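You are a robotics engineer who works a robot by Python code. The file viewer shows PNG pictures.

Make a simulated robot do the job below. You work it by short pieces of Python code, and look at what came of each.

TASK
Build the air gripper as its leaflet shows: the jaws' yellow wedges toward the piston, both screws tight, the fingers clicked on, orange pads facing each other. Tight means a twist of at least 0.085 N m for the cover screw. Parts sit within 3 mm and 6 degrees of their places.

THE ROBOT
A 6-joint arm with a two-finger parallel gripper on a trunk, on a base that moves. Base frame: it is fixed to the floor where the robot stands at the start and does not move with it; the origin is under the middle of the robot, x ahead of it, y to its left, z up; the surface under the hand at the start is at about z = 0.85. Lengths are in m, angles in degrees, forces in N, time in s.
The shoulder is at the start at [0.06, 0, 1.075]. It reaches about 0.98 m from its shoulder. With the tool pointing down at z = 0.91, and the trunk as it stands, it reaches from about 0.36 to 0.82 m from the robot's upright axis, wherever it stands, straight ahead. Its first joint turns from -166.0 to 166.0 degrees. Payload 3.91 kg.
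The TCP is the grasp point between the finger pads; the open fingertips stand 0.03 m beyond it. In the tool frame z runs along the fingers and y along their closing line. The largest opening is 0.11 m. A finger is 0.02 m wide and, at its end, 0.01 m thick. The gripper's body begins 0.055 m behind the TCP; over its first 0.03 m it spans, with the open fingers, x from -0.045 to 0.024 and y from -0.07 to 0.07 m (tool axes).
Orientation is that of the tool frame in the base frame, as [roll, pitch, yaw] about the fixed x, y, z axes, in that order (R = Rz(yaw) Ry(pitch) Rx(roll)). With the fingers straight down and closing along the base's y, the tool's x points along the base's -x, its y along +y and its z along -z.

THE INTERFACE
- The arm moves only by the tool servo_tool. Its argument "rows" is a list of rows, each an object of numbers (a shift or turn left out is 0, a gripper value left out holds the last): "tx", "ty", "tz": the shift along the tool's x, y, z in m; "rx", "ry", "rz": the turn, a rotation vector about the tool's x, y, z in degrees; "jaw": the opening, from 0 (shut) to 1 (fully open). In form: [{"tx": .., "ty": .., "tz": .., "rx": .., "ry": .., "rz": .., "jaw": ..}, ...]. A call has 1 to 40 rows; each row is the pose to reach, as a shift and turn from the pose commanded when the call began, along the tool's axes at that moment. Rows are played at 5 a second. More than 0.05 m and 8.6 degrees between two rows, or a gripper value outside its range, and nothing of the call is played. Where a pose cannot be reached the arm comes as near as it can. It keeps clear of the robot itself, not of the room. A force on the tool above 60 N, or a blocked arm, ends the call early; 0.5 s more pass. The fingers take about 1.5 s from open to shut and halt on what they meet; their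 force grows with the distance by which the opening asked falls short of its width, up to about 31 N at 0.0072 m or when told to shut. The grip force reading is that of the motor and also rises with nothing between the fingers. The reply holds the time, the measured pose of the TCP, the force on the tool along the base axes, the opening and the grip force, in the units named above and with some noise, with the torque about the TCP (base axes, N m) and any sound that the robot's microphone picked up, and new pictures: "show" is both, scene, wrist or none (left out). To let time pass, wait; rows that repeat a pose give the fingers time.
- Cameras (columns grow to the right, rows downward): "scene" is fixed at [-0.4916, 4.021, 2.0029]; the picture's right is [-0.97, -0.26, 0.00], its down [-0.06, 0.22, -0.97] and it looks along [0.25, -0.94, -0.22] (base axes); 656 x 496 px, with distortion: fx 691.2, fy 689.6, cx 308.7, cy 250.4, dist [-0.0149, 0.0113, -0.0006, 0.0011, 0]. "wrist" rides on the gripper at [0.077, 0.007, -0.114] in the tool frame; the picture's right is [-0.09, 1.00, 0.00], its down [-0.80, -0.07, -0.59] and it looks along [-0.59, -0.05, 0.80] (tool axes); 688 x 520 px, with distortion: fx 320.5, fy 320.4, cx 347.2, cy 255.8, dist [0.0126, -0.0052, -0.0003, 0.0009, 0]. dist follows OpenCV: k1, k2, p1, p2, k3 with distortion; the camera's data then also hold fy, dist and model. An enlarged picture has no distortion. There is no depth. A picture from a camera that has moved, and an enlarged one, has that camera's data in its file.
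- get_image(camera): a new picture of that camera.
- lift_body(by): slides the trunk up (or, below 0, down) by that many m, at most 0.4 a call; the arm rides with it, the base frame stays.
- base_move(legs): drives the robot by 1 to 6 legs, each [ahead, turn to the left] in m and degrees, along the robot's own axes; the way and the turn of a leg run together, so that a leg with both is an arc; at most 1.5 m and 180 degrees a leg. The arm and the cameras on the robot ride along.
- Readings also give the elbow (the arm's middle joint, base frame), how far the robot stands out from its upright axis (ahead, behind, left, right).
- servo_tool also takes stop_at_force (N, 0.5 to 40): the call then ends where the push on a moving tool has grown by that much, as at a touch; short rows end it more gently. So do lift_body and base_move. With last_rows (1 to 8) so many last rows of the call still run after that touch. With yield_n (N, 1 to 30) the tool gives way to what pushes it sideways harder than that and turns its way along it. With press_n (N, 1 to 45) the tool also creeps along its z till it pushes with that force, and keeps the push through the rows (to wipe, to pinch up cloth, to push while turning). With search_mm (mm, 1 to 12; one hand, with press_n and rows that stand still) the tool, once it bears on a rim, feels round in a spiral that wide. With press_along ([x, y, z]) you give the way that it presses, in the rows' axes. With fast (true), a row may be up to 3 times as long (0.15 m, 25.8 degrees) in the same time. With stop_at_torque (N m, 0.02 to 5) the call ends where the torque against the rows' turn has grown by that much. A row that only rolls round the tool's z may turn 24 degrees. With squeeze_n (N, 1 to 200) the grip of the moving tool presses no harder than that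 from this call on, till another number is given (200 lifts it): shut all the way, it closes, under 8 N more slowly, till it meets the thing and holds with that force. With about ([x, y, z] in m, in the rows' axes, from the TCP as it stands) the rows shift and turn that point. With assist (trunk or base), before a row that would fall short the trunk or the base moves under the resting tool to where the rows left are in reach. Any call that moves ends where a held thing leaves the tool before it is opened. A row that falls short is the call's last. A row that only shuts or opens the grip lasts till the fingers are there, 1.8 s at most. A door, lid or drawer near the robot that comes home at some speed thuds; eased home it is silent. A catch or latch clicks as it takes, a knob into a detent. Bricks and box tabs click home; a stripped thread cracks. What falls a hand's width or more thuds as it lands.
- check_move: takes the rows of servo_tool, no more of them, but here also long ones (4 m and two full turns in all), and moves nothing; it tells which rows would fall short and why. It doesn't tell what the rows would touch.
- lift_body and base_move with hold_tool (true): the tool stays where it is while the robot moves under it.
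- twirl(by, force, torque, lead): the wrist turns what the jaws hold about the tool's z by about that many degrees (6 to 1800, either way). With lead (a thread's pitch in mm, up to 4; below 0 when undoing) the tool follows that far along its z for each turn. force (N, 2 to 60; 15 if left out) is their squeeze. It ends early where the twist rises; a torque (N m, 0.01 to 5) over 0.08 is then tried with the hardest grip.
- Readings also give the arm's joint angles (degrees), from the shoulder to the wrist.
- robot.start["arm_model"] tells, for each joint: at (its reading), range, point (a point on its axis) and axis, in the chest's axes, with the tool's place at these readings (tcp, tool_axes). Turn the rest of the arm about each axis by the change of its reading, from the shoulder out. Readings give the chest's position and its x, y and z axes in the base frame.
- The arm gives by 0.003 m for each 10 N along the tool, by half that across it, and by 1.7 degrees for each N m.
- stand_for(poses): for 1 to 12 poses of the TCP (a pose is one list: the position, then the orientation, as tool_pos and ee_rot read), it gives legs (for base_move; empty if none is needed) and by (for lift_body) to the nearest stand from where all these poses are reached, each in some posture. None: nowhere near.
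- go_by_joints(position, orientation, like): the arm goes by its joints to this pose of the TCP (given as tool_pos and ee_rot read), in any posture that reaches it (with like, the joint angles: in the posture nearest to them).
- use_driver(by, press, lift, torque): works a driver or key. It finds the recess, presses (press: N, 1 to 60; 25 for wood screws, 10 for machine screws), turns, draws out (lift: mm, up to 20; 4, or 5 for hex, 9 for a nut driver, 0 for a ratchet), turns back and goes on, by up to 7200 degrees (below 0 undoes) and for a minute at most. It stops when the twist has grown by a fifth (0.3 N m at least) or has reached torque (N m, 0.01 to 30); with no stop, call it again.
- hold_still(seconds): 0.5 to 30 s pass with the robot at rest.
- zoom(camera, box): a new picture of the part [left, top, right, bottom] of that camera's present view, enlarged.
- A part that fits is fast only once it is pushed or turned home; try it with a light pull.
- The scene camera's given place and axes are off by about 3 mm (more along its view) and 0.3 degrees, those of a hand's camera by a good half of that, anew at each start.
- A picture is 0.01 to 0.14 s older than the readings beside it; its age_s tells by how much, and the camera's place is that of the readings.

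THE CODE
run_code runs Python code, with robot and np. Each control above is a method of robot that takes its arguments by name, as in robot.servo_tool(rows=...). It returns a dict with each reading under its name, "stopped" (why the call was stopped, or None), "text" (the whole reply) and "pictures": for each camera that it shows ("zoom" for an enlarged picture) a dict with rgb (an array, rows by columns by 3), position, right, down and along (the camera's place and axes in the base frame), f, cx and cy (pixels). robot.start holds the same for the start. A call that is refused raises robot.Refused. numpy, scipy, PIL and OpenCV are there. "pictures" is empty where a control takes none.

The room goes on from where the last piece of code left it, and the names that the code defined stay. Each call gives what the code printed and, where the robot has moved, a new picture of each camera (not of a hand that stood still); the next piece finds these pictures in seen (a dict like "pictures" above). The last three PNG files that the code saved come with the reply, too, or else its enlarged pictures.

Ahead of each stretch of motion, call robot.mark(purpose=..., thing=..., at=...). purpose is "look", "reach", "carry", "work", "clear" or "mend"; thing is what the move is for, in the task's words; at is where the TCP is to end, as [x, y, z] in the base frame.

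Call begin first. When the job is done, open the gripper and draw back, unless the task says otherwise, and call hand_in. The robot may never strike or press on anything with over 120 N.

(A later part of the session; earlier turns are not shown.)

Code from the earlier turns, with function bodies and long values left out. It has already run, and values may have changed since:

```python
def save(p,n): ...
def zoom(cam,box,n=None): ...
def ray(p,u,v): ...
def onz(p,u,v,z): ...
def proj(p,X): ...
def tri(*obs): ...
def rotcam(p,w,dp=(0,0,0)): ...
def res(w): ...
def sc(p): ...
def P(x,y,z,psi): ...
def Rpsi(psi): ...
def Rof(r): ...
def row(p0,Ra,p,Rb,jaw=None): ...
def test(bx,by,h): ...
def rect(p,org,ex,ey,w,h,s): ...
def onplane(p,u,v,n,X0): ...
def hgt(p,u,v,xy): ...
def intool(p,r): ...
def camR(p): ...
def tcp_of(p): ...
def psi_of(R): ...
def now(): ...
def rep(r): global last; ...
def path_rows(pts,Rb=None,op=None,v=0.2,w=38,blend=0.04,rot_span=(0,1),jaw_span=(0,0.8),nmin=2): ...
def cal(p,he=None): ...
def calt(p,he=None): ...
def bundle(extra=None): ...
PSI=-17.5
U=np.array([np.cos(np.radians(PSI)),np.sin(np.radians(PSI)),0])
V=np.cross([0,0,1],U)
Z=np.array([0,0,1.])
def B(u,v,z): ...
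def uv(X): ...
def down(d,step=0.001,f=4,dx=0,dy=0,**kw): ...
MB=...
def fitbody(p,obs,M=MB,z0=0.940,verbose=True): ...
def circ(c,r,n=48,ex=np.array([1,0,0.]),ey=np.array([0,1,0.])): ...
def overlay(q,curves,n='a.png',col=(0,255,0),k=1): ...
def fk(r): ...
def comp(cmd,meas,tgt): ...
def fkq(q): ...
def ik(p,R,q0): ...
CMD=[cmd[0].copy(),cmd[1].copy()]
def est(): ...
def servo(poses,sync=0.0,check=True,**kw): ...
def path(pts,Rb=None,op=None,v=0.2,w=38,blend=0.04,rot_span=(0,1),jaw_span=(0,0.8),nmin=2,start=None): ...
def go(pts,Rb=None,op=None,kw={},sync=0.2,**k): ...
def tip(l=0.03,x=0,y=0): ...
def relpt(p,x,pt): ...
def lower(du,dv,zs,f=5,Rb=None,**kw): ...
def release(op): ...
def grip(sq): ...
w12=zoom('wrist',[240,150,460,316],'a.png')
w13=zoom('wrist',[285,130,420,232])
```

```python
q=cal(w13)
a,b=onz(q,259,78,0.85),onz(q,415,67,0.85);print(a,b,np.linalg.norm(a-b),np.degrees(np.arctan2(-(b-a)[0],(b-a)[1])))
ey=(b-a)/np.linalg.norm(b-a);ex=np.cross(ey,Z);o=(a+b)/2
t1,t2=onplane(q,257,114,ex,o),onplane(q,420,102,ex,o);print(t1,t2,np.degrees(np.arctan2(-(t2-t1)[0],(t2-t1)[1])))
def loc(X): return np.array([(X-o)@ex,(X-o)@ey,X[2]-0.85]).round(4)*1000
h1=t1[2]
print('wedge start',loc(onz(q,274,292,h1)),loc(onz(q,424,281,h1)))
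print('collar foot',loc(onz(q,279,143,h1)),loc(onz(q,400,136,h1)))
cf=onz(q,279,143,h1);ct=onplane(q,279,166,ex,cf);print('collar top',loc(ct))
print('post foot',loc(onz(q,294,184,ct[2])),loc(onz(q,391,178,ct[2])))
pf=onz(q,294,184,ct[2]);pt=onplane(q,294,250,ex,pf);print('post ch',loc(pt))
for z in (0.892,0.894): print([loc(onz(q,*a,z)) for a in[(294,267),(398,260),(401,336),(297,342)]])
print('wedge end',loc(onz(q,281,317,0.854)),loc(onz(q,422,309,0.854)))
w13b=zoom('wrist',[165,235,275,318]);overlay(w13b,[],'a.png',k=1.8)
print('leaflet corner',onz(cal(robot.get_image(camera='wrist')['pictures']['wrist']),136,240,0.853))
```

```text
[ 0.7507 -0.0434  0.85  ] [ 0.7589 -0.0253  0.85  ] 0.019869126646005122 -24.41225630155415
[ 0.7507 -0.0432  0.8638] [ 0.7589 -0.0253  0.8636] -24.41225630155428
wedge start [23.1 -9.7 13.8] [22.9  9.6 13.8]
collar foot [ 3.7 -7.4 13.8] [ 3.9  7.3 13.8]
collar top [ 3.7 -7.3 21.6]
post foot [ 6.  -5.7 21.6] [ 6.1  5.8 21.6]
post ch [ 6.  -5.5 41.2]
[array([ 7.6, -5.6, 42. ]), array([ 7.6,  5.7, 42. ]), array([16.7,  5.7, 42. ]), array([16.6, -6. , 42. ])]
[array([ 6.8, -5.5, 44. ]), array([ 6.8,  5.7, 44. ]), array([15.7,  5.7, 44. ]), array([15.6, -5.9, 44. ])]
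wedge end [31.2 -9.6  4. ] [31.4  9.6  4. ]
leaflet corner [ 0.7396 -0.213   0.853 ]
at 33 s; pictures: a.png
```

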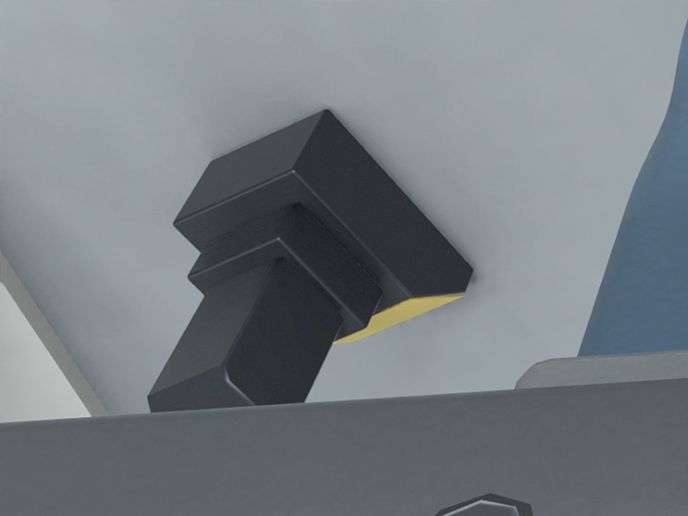

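```python
JA=o+ex*0.0118
q=cal(w13b);a,b,c_=onz(q,210,161,0.85),onz(q,327,108,0.85),onz(q,474,270,0.85)
print(a,b,c_,np.degrees(np.arctan2(*(c_-b)[1::-1])),np.linalg.norm(c_-b))
exB=(c_-b)/np.linalg.norm(c_-b);JB=(a+b)/2+exB*0.0118;print(JA,JB)
go([[JA[0]-0.0004,JA[1],0.925],[JA[0]-0.0004,JA[1],0.905]],-24.4,op=0.022,v=0.07)
w14=zoom('wrist',[290,150,420,248]);overlay(w14,[],'a.png',k=1.8)
print(tip()-JA)
if np.linalg.norm((tip()-JA)[:2])<0.002:
    grip(22)
    w15=zoom('wrist',[290,150,420,248]);overlay(w15,[],'b.png',k=1.8)
```

```text
[ 0.7786 -0.1881  0.85  ] [ 0.7793 -0.1687  0.85  ] [ 0.8099 -0.1697  0.85  ] -1.970413672402936 0.030551699524100275
[ 0.7655 -0.0392  0.85  ] [ 0.7907 -0.1788  0.85  ]
t 34.0 tcp [ 0.7664 -0.0381  0.9044] read [0.7657, -0.0384, 0.9036] psi -24.25 tilt [-0.15  0.14] F [-0.2, -0.1, -0.2] T [-0.01, 0.01, 0.0] open 0.022 grip 0.1 stopped None
  | joints allow a turn about the tool's z of: [160.0, -180.0]
   err mm [ 0.8  1.  -0.5] deg [0.14 0.12 0.2 ]
[0.0003 0.001  0.0245]
t 35.1 tcp [ 0.7662 -0.0381  0.9043] read [0.7656, -0.0384, 0.9035] psi -24.25 tilt [-0.18  0.11] F [-0.3, -0.1, 0.9] T [-0.01, -0.02, -0.05] open 0.0115 grip 19.5 stopped None
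  | mean force: [-0.01, 0.07, 0.22]
  | joints allow a turn about the tool's z of: [160.0, -180.0]
   err mm [ 0.5  0.8 -0.5] deg [0.1  0.12 0.17]
at 35 s; pictures: scene, wrist, a.png, b.png
```

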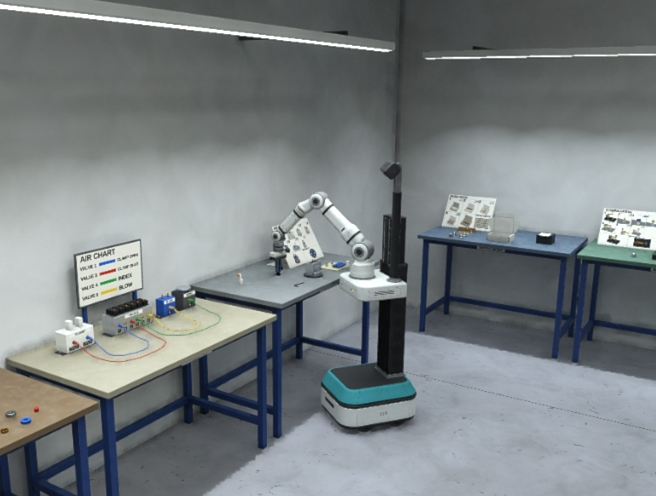

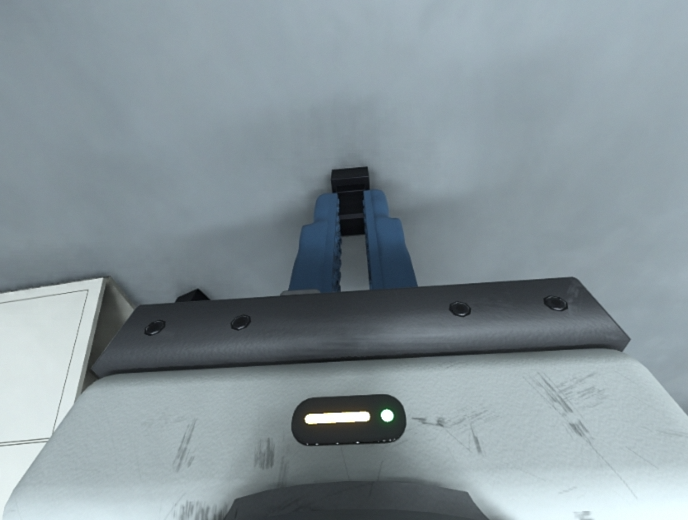

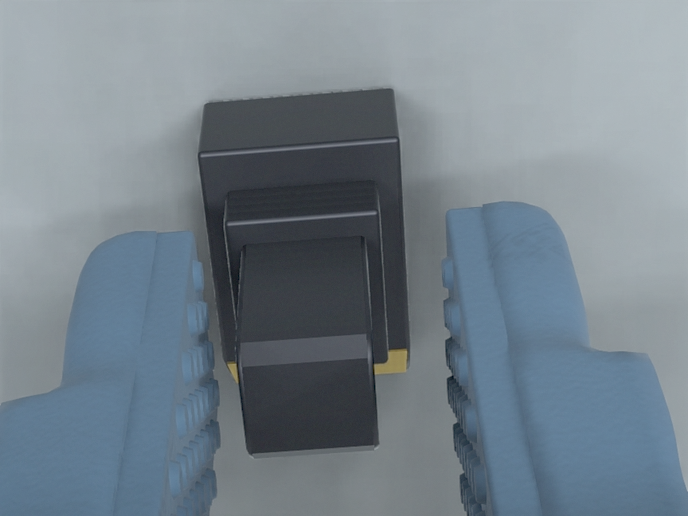

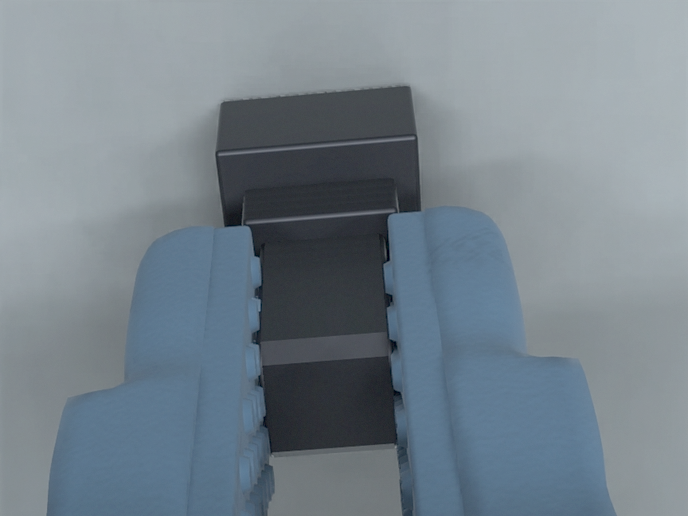

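```python
jb=[onz(calt(w15),*a,0.0545) for a in[(220,102),(410,85)]];print(np.array(jb)*1000)
print(np.array([onz(calt(w15),*a,0.012) for a in[(263,366),(389,356),(395,443),(271,452)]])*1000)
robot.mark(purpose='carry',thing='jaw',at=list(B(0,30,0.98)))
go([[JA[0],JA[1],1.03],B(0,30,1.04),B(0,30,1.002)],PSI-90,blend=0.05,rot_span=(0.08,0.9))
w16=zoom('wrist',[270,130,440,300]);overlay(w16,[],'a.png',k=1.2)
s2=zoom('scene',[306,256,320,266],'b.png')
```

```text
[[11.9738 -9.952  54.5   ]
 [12.0699  9.685  54.5   ]]
[[ 4.7906 -5.4459 12.    ]
 [ 4.8244  5.3314 12.    ]
 [-3.9746  5.3608 12.    ]
 [-3.9563 -5.6213 12.    ]]
t 39.1 tcp [ 0.5596 -0.0633  1.0024] read [0.5593, -0.0645, 1.002] psi -107.61 tilt [ 0.22 -0.  ] F [0.5, 0.3, -0.6] T [0.02, 0.02, -0.03] open 0.0115 grip 19.8 stopped None
  | joints allow a turn about the tool's z of: [80.0, -260.0]
   err mm [0.1 1.2 0.4] deg [-0.02 -0.21 -0.14]
at 39 s; pictures: scene, wrist, a.png, b.png
```

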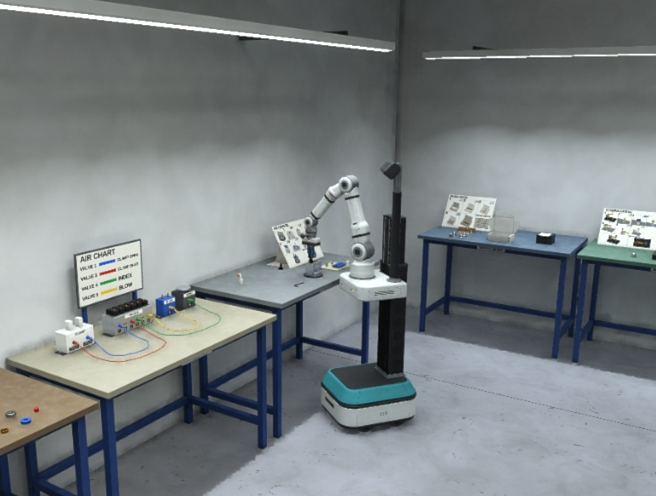

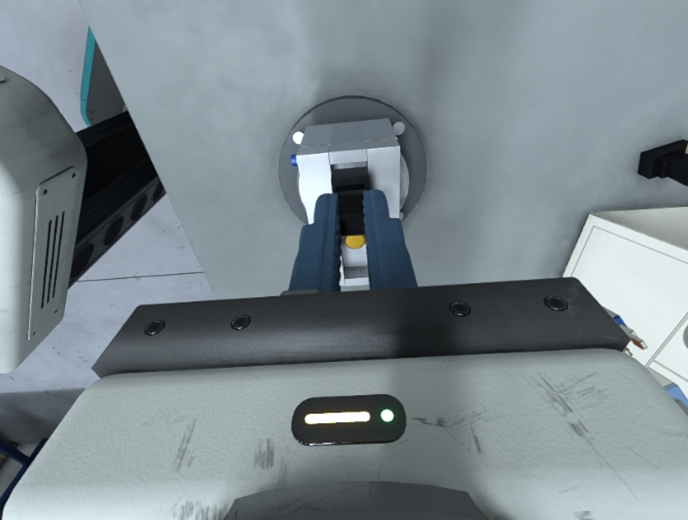

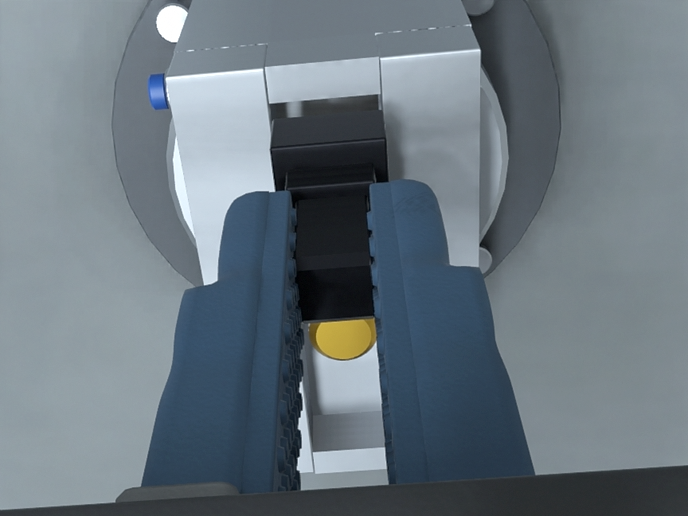

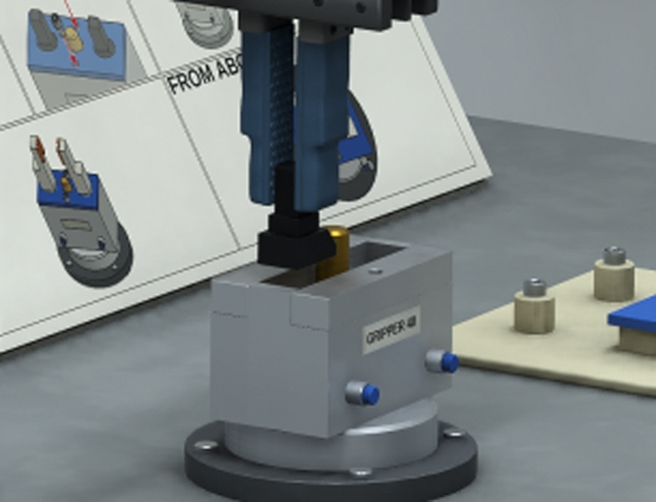

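```python
MB['eFR']=(-10.4,-49.3)
x=fitbody(w16,dict(FL=(166,77),BL=(481,51),sFL=(269,103),sBL=(381,94),sFR=(312.5,452),eFR=(315,473)))
print(relpt(w16,x,[0.0002,-0.0001,0.0545]),[relpt(w16,x,j) for j in jb])
print(np.array([onz(calt(w16),*a,0.0545) for a in[(273,119),(383,110)]])*1000)
w16b=zoom('wrist',[295,140,405,200],'a.png')
```

```text
body off (u,v,z,yaw) [-0.63  0.96 -0.82 -0.11] rms 0.63
[ 0.4198 31.3632  0.9487] [array([-9.4097, 43.1557,  0.9487]), array([10.2273, 43.2143,  0.9487])]
[[12.0161 -9.9026 54.5   ]
 [11.9579  9.8074 54.5   ]]
at 39 s; pictures: a.png
```

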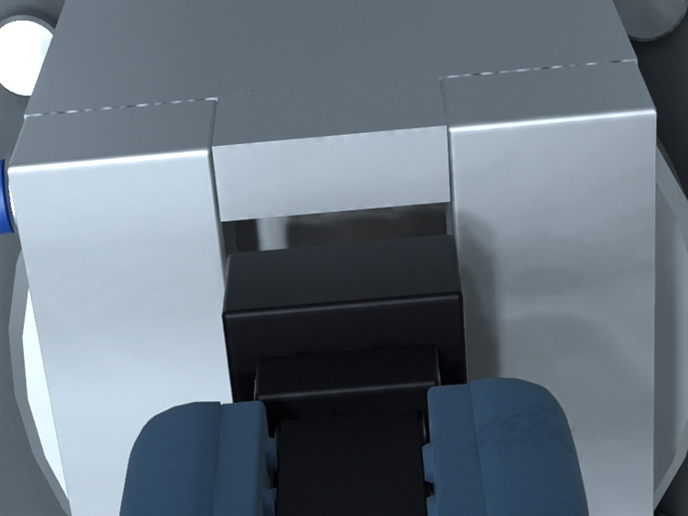

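```python
lower(-0.4,-1.1,[1.0,0.9975,0.9955,0.994,0.9925,0.991,0.988,0.985,0.982,0.9805,0.9795,0.9785,0.9778,0.9775],f=4)
w17=zoom('wrist',[270,130,440,300]);overlay(w17,[],'a.png',k=1.2)
s2=zoom('scene',[306,256,320,266],'b.png')
print(uv(tip(0.0545)))
```

```text
t 42.2 tcp [ 0.5579 -0.0646  0.9794] read [0.5585, -0.0653, 0.9805] psi -107.53 tilt [ 0.28 -0.09] F [-0.3, 0.8, 0.1] T [-0.02, 0.0, -0.04] open 0.0115 grip 19.0 stopped stopped in row 13: the force on the tool changed by as much as was asked; the commanded pose now lies on the row's line, as far along as the tool got
  | joints allow a turn about the tool's z of: [80.0, -260.0]
  | stopped in row 13: the force on the tool changed by as much as was asked; the commanded pose now lies on the row's line, as far along as the tool got
[-0.7588 29.7237  0.926 ]
at 42 s; pictures: scene, wrist, a.png, b.png
```

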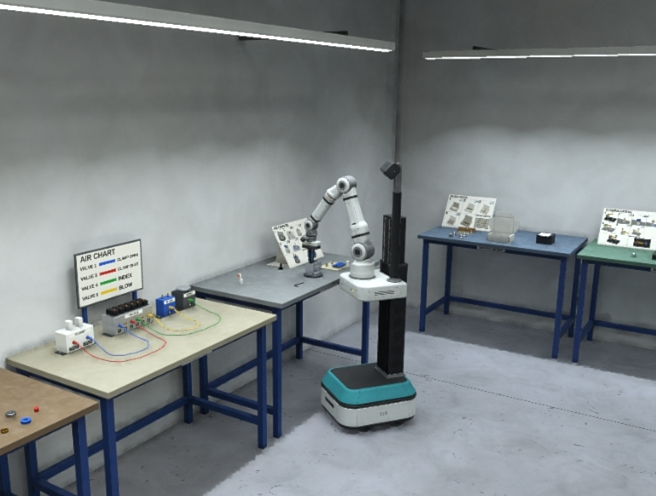

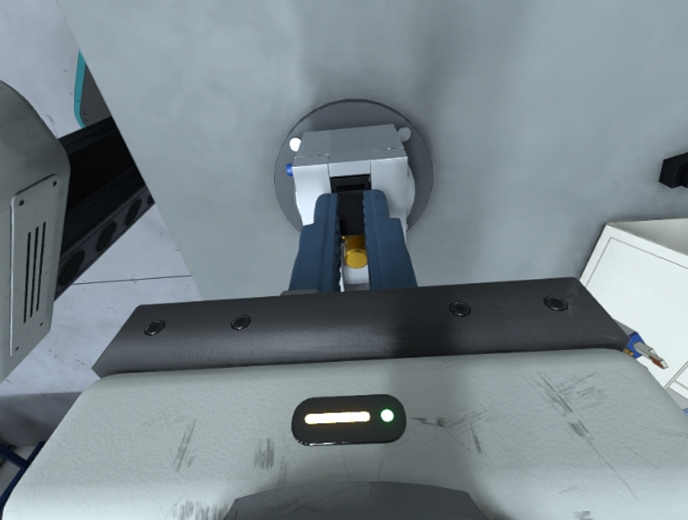

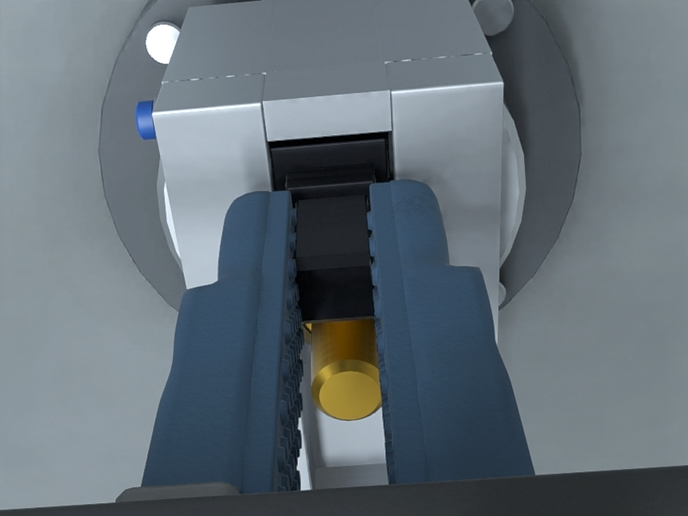

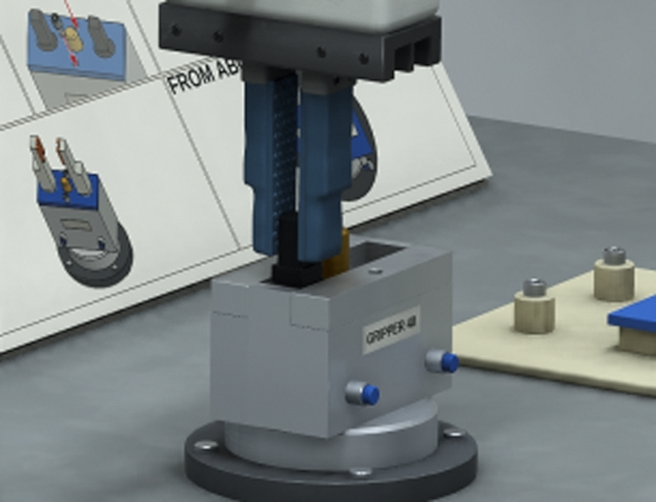

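```python
robot.mark(purpose='clear',thing='jaw',at=list(B(0,30,1.03)))
release(0.026)
PB=-92.0
gB=JB+Rpsi(PB)[:,0]*0.0035
robot.mark(purpose='reach',thing='jaw',at=[gB[0],gB[1],0.906])
go([B(0,30,1.04),[gB[0],gB[1]+0.015,1.03],[gB[0],gB[1]+0.002,0.945]],PB,blend=0.035,rot_span=(0.2,0.8))
w18=zoom('wrist',[285,130,420,232]);overlay(w18,[],'a.png',k=1.8)
s2=zoom('scene',[262,235,322,280],'b.png')
```

```text
t 42.7 tcp [ 0.5579 -0.0646  0.9791] read [0.5585, -0.0652, 0.9802] psi -107.52 tilt [ 0.26 -0.09] F [-0.3, -0.6, -1.2] T [0.04, -0.02, -0.04] open 0.0265 grip 0.0 stopped None
  | mean force: [-0.24, 0.19, 0.22]
  | joints allow a turn about the tool's z of: [80.0, -260.0]
   err mm [-0.3  0.8 -0.2] deg [-0.11 -0.2  -0.03]
t 45.8 tcp [ 0.7918 -0.1714  0.9441] read [0.79, -0.1717, 0.9429] psi -92.06 tilt [-0.09 -0.14] F [0.3, 0.6, -1.2] T [-0.01, -0.04, 0.0] open 0.0265 grip 0.0 stopped None
  | joints allow a turn about the tool's z of: [100.0, -240.0]
   err mm [-0.   1.4 -1. ] deg [-0.09  0.13 -0.11]
at 46 s; pictures: scene, wrist, a.png, b.png
```

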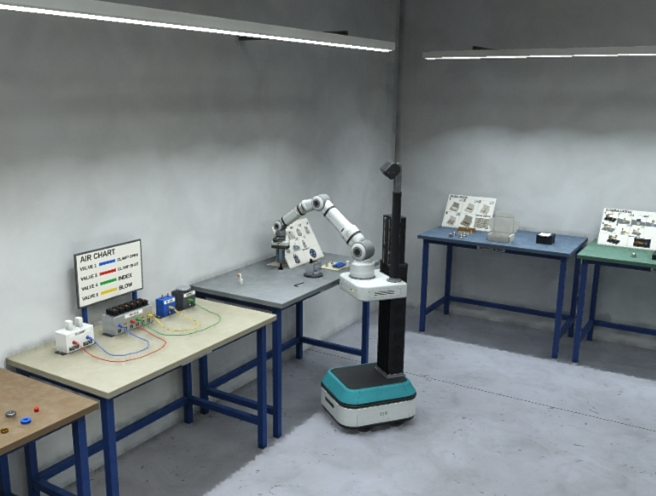

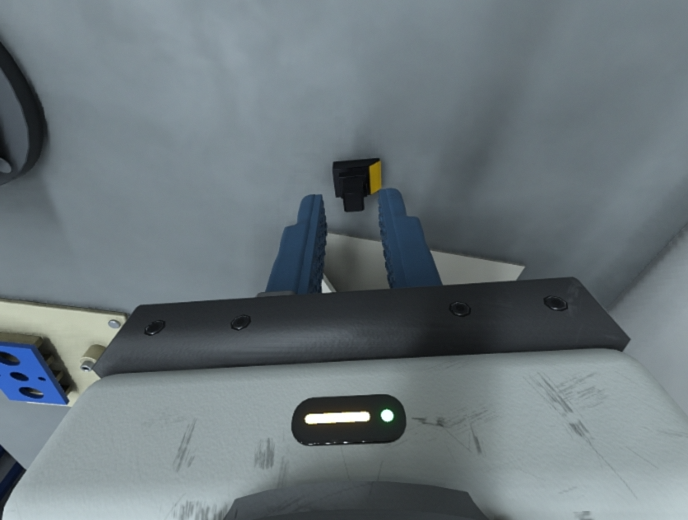

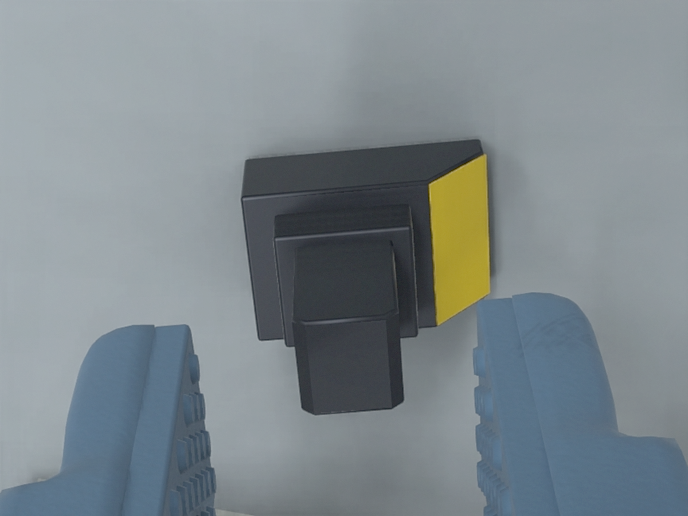

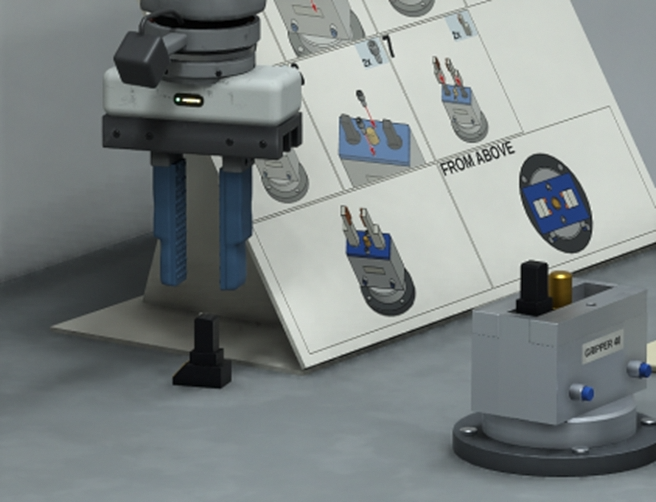

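```python
q=cal(w18)
a,b=onz(q,245,160,0.85),onz(q,480,139,0.85);e=(b-a)/np.linalg.norm(b-a);print(a,b,np.degrees(np.arctan2(e[1],e[0])),np.linalg.norm(b-a))
print(a+e*0.0118+np.cross(e,Z)*0.01, np.mean([onz(q,*t,0.8925) for t in[(303,322),(386,317),(392,408),(315,415)]],0))
wf=cal(robot.get_image(camera='wrist')['pictures']['wrist'])
print('leaflet foot',uv(onz(wf,524,266,0.851)),uv(onz(wf,330,233,0.851)),uv(JB))
Rg=Rpsi(PB);g0=np.r_[gB[:2],0.906]
for y in (-0.07,-0.03,0,0.03,0.07):
    X=uv(g0+Rg@np.array([-0.045,y,-0.055]));print(y,X,'plane u',216+560*(X[2]-0.853))
```

```text
[ 0.7801 -0.1693  0.85  ] [ 0.8108 -0.1703  0.85  ] -1.8296116905267703 0.03069603192383893
[ 0.7916 -0.1797  0.85  ] [ 0.7921 -0.179   0.8925]
leaflet foot [409.3461 -60.5727   0.851 ] [248.2839 -57.681    0.851 ] [254.8785  -8.5749   0.85  ]
-0.07 [198.5148 -67.2722   0.961 ] plane u 276.48
-0.03 [237.06   -56.5827   0.961 ] plane u 276.48
0 [265.9689 -48.5655   0.961 ] plane u 276.48
0.03 [294.8778 -40.5484   0.961 ] plane u 276.48
0.07 [333.4231 -29.8588   0.961 ] plane u 276.48
at 46 s; pictures: none, as the robot has not moved
```

```python
JB=np.array([0.7912,-0.1791,0.85]);PB=-91.8
gB=JB+Rpsi(PB)[:,0]*0.0025
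go([[gB[0],gB[1],0.925],[gB[0],gB[1],0.9055]],PB,op=0.021,v=0.07)
d=Rpsi(PB).T@(tip()-JB);print(d)
if abs(d[1])<0.0015 and abs(d[0])<0.005:
    grip(22)
w19=zoom('wrist',[290,150,420,248]);overlay(w19,[],'b.png',k=1.8)
```

```text
t 47.1 tcp [ 0.7909 -0.1769  0.9052] read [0.7906, -0.1756, 0.9037] psi -91.88 tilt [0.04 0.02] F [0.6, -0.2, 0.6] T [-0.02, 0.0, 0.0] open 0.0204 grip 0.1 stopped None
  | joints allow a turn about the tool's z of: [100.0, -240.0]
   err mm [-0.6 -0.2 -0.7] deg [ 0.01 -0.03 -0.05]
[ 0.0023 -0.0006 -0.0248]
t 48.2 tcp [ 0.7911 -0.1769  0.9049] read [0.7908, -0.1756, 0.9034] psi -91.88 tilt [-0.02  0.04] F [0.1, 0.0, 0.2] T [0.02, 0.03, 0.02] open 0.0113 grip 19.1 stopped None
  | mean force: [0.02, -0.08, -0.16]
  | joints allow a turn about the tool's z of: [100.0, -240.0]
   err mm [-0.3 -0.1 -1. ] deg [ 0.02  0.02 -0.05]
at 48 s; pictures: scene, wrist, b.png
```

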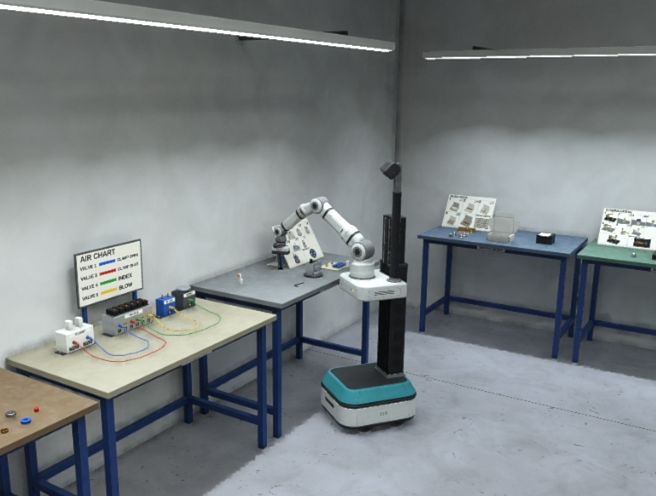

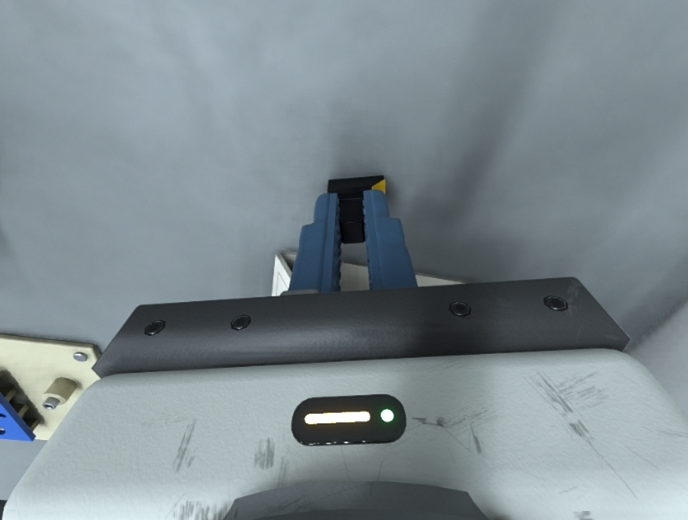

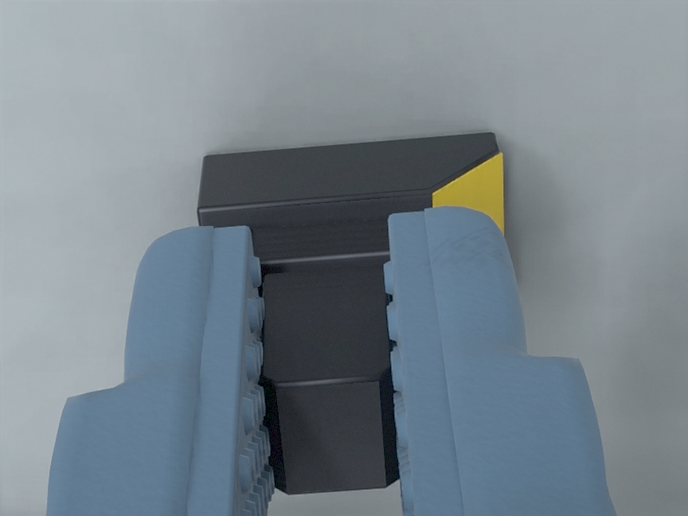

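```python
jb=[onz(calt(w19),*a,0.0545) for a in[(204,155),(494,131)]];print(np.array(jb)*1000)
jt=np.array([onz(calt(w19),*a,0.012) for a in[(275,384),(380,376),(386,487),(287,495)]]);print(jt*1000,jt.mean(0)*1000)
robot.mark(purpose='carry',thing='jaw',at=list(B(-2.5,-30,0.98)))
go([[gB[0]-0.005,gB[1]+0.01,1.05],B(-2.5,-30,1.05),B(-2.5,-30,1.001)],PSI,blend=0.05,rot_span=(0.25,0.92))
w20=zoom('wrist',[290,120,510,286]);overlay(w20,[],'a.png',k=1.2)
s2=zoom('scene',[306,256,320,266],'b.png')
```

```text
[[  6.3711 -12.3011  54.5   ]
 [  6.3593  18.1762  54.5   ]]
[[ 2.9327 -4.5966 12.    ]
 [ 2.9343  4.4511 12.    ]
 [-8.577   4.2998 12.    ]
 [-8.6643 -4.6367 12.    ]] [-2.8436 -0.1206 12.    ]
t 52.2 tcp [ 0.5402 -0.1211  1.0006] read [0.5399, -0.1215, 1.0001] psi -17.49 tilt [-0.1  0.2] F [0.8, -0.1, -1.3] T [0.02, 0.0, 0.01] open 0.0113 grip 20.2 stopped None
  | joints allow a turn about the tool's z of: [180.0, -160.0]
   err mm [ 1.3  0.3 -0.4] deg [0.17 0.09 0.01]
at 52 s; pictures: scene, wrist, a.png, b.png
```

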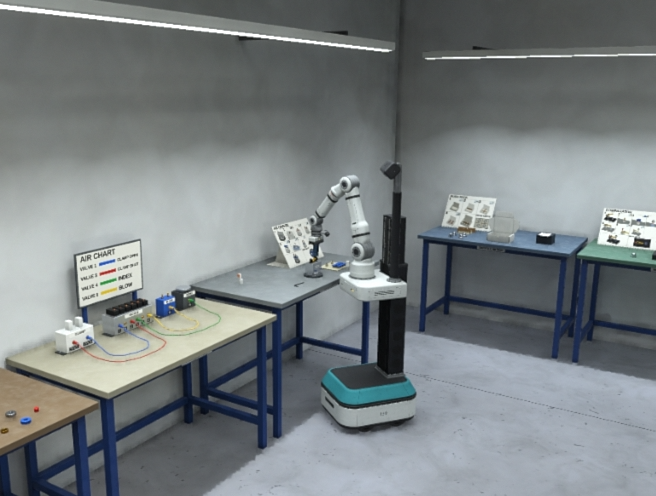

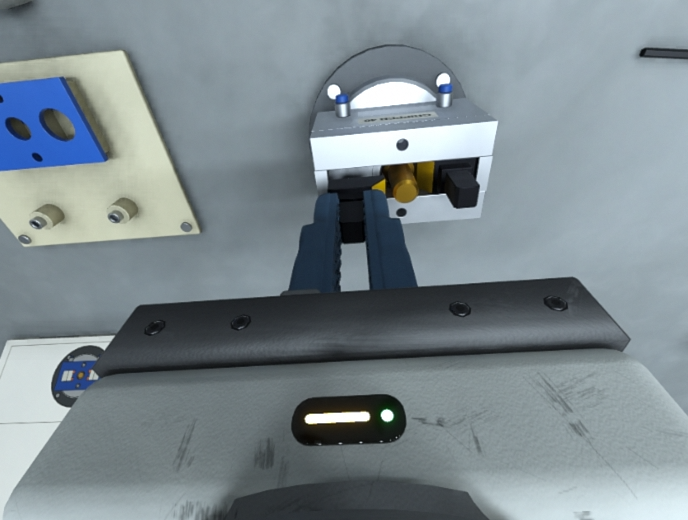

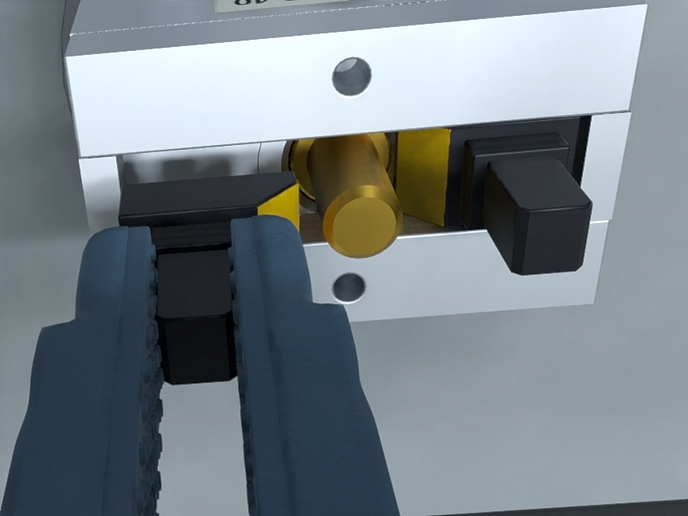

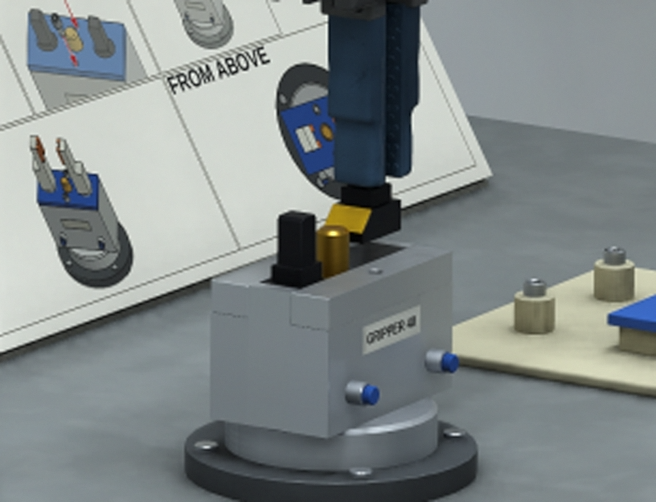

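```python
x=fitbody(w20,dict(FR=(65,57),FL=(647,4),BL=(594,303),sFR=(117,154),sFL=(591,115)))
print(relpt(w20,x,[-0.0032,-0.0002,0.0545]),[relpt(w20,x,j) for j in jb])
print(np.array([onz(calt(w20),*a,0.0545) for a in[(122,185),(294,171)]])*1000)
q=cal(w20)
print('postA',uv(np.mean([onz(q,*t,0.968+x[2]*1e-3) for t in[(528,211),(584,206),(576,271),(523,275)]],0))[:2]-x[:2])
print('holes',uv(onz(q,351.5,76.5,0.94+x[2]*1e-3))[:2]-x[:2],uv(onz(q,348.5,288.5,0.94+x[2]*1e-3))[:2]-x[:2])
S=sc(s2);off=np.array([332.8,264])-proj(S,B(0,0,0.94));print(off)
rp=relpt(w20,x,[-0.0032,-0.0002,0.0545])
print(proj(S,[B(rp[0]-10,rp[1]-12,rp[2]),B(rp[0]+10,rp[1]+18.5,rp[2]+0.004),B(rp[0]-10,rp[1]+18.5,rp[2]+0.004)])+off)
```

```text
body off (u,v,z,yaw) [ 0.15  0.64 -1.95 -0.03] rms 0.83
[  1.5514 -29.6114   0.948 ] [array([ -8.018 , -41.7138,   0.948 ]), array([ -8.0103, -11.2366,   0.948 ])]
[[  6.2544 -12.3408  54.5   ]
 [  6.2     18.2819  54.5   ]]
postA [-0.3472 28.989 ]
holes [-20.9591  -0.0505] [21.1444 -0.053 ]
[-2.449  -1.7432]
[[401.7392 228.46  ]
 [323.644  227.3797]
 [364.0077 233.6934]]
at 52 s; pictures: none, as the robot has not moved
```

```python
lower(-1.5,-0.4,[0.9995,0.997,0.9955,0.994,0.9925,0.991,0.988,0.985,0.982,0.9802,0.9792,0.9782,0.9775,0.9772],f=4)
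w21=zoom('wrist',[290,130,530,311]);overlay(w21,[],'a.png',k=1.2)
s2=zoom('scene',[306,256,320,266],'b.png')
print(uv(tip(0.0545,-0.0032)))
```

```text
t 53.9 tcp [ 0.5367 -0.1221  0.9949] read [0.5367, -0.1216, 0.9948] psi -17.53 tilt [0.03 0.13] F [1.2, 0.9, 0.9] T [0.01, -0.03, -0.02] open 0.0113 grip 20.1 stopped stopped in row 6: the force on the tool changed by as much as was asked; the commanded pose now lies on the row's line, as far along as the tool got
  | joints allow a turn about the tool's z of: [180.0, -160.0]
  | stopped in row 6: the force on the tool changed by as much as was asked; the commanded pose now lies on the row's line, as far along as the tool got
[ -1.3665 -30.844    0.9403]
at 54 s; pictures: scene, wrist, a.png, b.png
```

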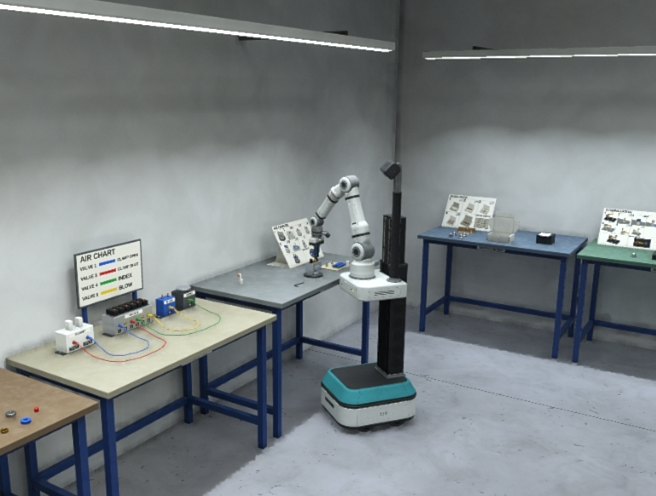

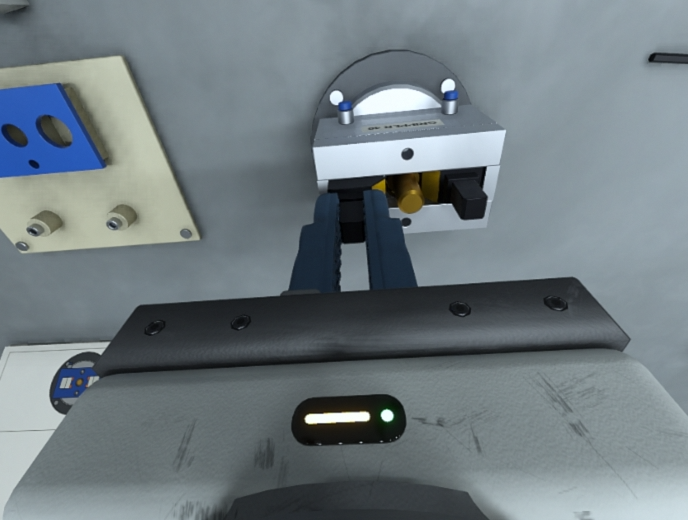

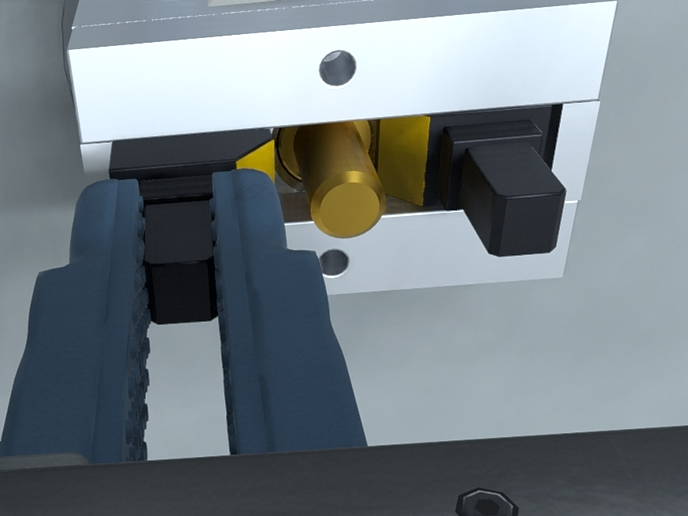

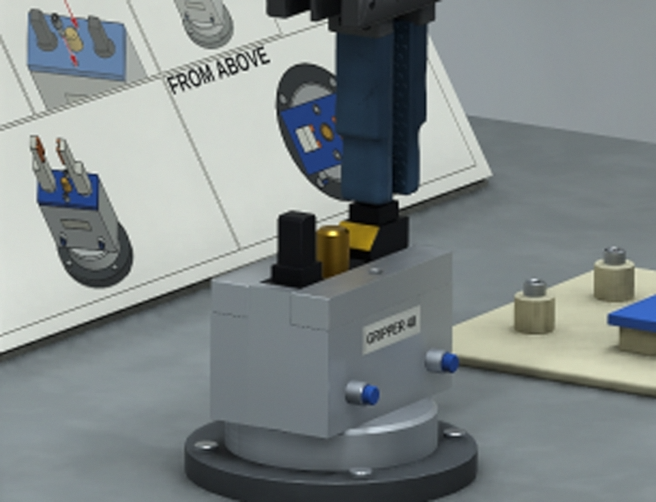

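```python
x=fitbody(w21,dict(FR=(69,50),FL=(617,1),BL=(563,277),sFL=(563,102.5),hF=(337.5,68),hB=(332.5,263)))
print(relpt(w21,x,[-0.0032,-0.0002,0.0545]),[relpt(w21,x,j) for j in jb], uv(CMD[0]))
w21b=zoom('wrist',[310,155,400,205]);overlay(w21b,[],'a.png',k=1.6)
```

```text
body off (u,v,z,yaw) [-0.17  0.29  0.02 -0.02] rms 0.43
[ -1.1002 -31.2933   0.9404] [array([-10.6786, -43.3885,   0.9403]), array([-10.6483, -12.9114,   0.9404])] [ -3.7714 -30.2635   0.9948]
at 54 s; pictures: a.png
```

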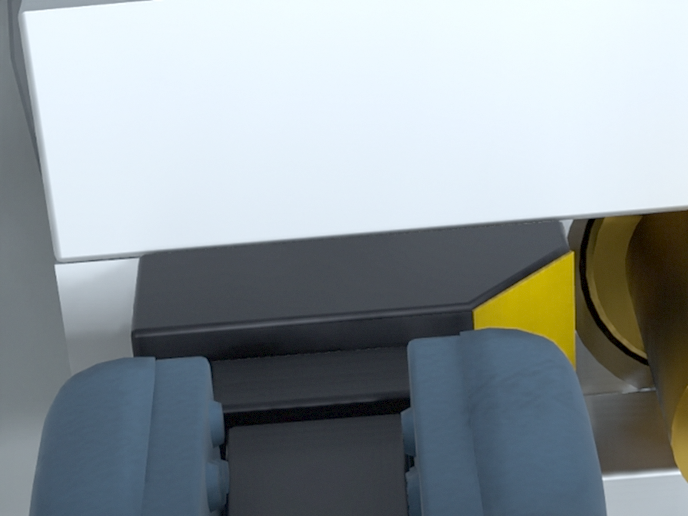

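```python
lower(0.6,1.0,[0.9955,0.9948,0.9938,0.9925,0.991,0.988,0.985,0.9825,0.981,0.980,0.979,0.9783,0.978],f=4)
w21=zoom('wrist',[290,130,530,311]);overlay(w21,[],'a.png',k=1.2)
s2=zoom('scene',[306,256,320,266],'b.png')
print(uv(tip(0.0545,-0.0032)))
```

```text
t 57.1 tcp [ 0.5394 -0.1201  0.9802] read [0.5382, -0.1212, 0.9802] psi -17.55 tilt [-0.   0.2] F [-0.2, -0.7, 0.4] T [-0.01, -0.01, -0.03] open 0.0113 grip 19.1 stopped stopped in row 13: the force on the tool changed by as much as was asked; the commanded pose now lies on the row's line, as far along as the tool got
  | joints allow a turn about the tool's z of: [180.0, -160.0]
  | stopped in row 13: the force on the tool changed by as much as was asked; the commanded pose now lies on the row's line, as far along as the tool got
[  0.2499 -29.016    0.9259]
at 57 s; pictures: scene, wrist, a.png, b.png
```

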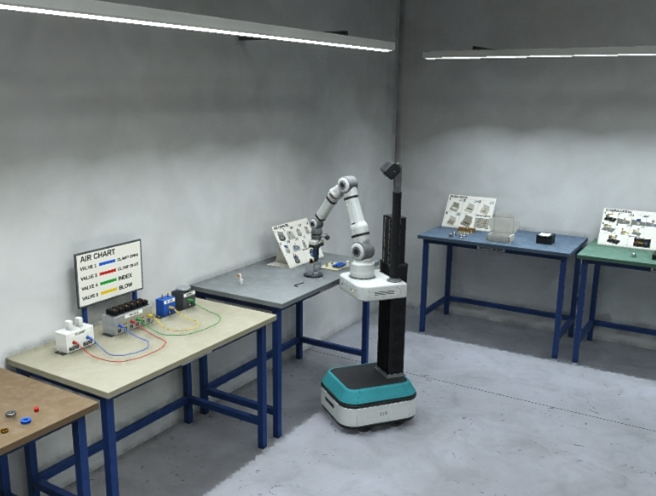

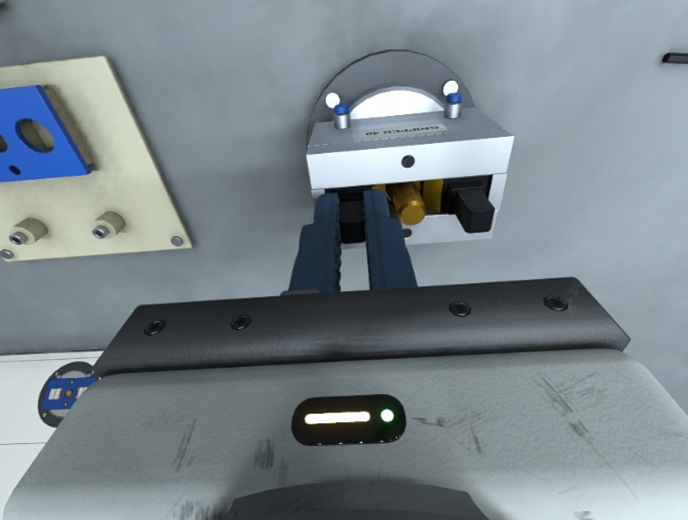

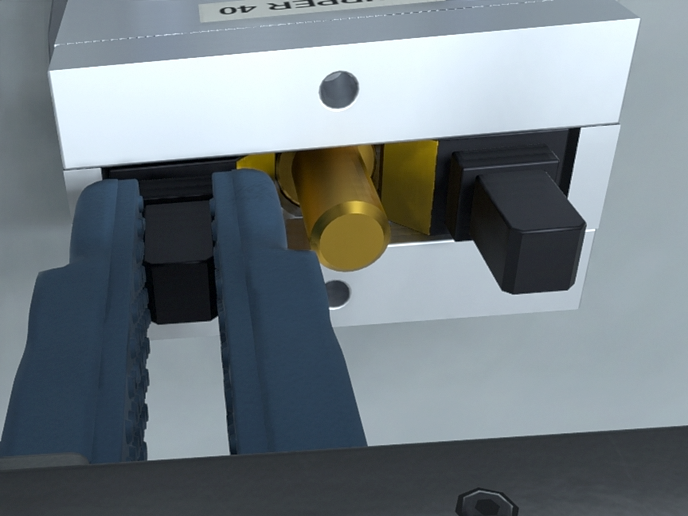

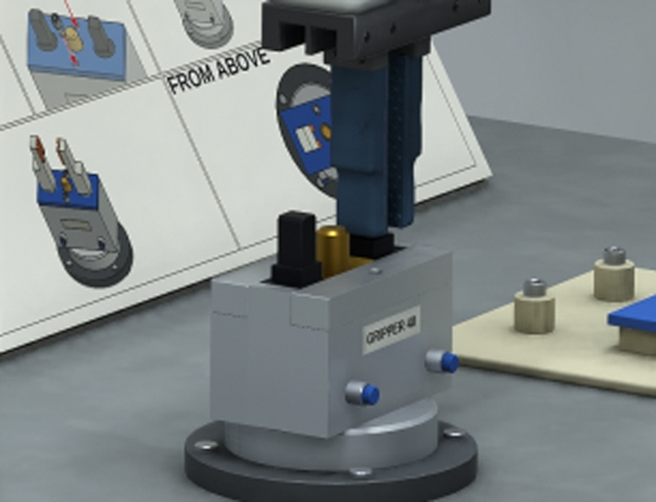

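```python
robot.mark(purpose='clear',thing='jaw',at=list(B(-3,-30,1.03)))
release(0.018)
CV=np.array([0.4368,-0.3402,0.87])
robot.mark(purpose='reach',thing='cover',at=[CV[0],CV[1],0.895])
go([np.r_[CMD[0][:2],1.035],[CV[0],CV[1],1.02],[CV[0],CV[1],0.93]],PSI,op=0.11,blend=0.035,jaw_span=(0.25,0.85))
w22=zoom('wrist',[230,120,480,309]);overlay(w22,[],'a.png',k=1.2)
s2=zoom('scene',[304,250,354,282],'b.png')
```

```text
t 57.9 tcp [ 0.5395 -0.1201  0.98  ] read [0.5382, -0.1212, 0.98] psi -17.56 tilt [-0.01  0.2 ] F [-0.9, -0.1, -0.3] T [0.02, -0.03, -0.03] open 0.0183 grip 0.1 stopped None
  | mean force: [-0.28, -0.3, 0.22]
  | joints allow a turn about the tool's z of: [180.0, -160.0]
   err mm [ 0.4 -0.1 -0.1] deg [ 0.15  0.02 -0.04]
t 60.8 tcp [ 0.437  -0.3411  0.9296] read [0.4365, -0.3412, 0.9297] psi -17.43 tilt [-0.02  0.14] F [0.3, 0.6, -0.6] T [0.02, 0.01, -0.02] open 0.11 grip 0.1 stopped None
  | joints allow a turn about the tool's z of: [210.0, -130.0]
   err mm [-0.2 -1.  -0.1] deg [0.17 0.03 0.08]
at 61 s; pictures: scene, wrist, a.png, b.png
```

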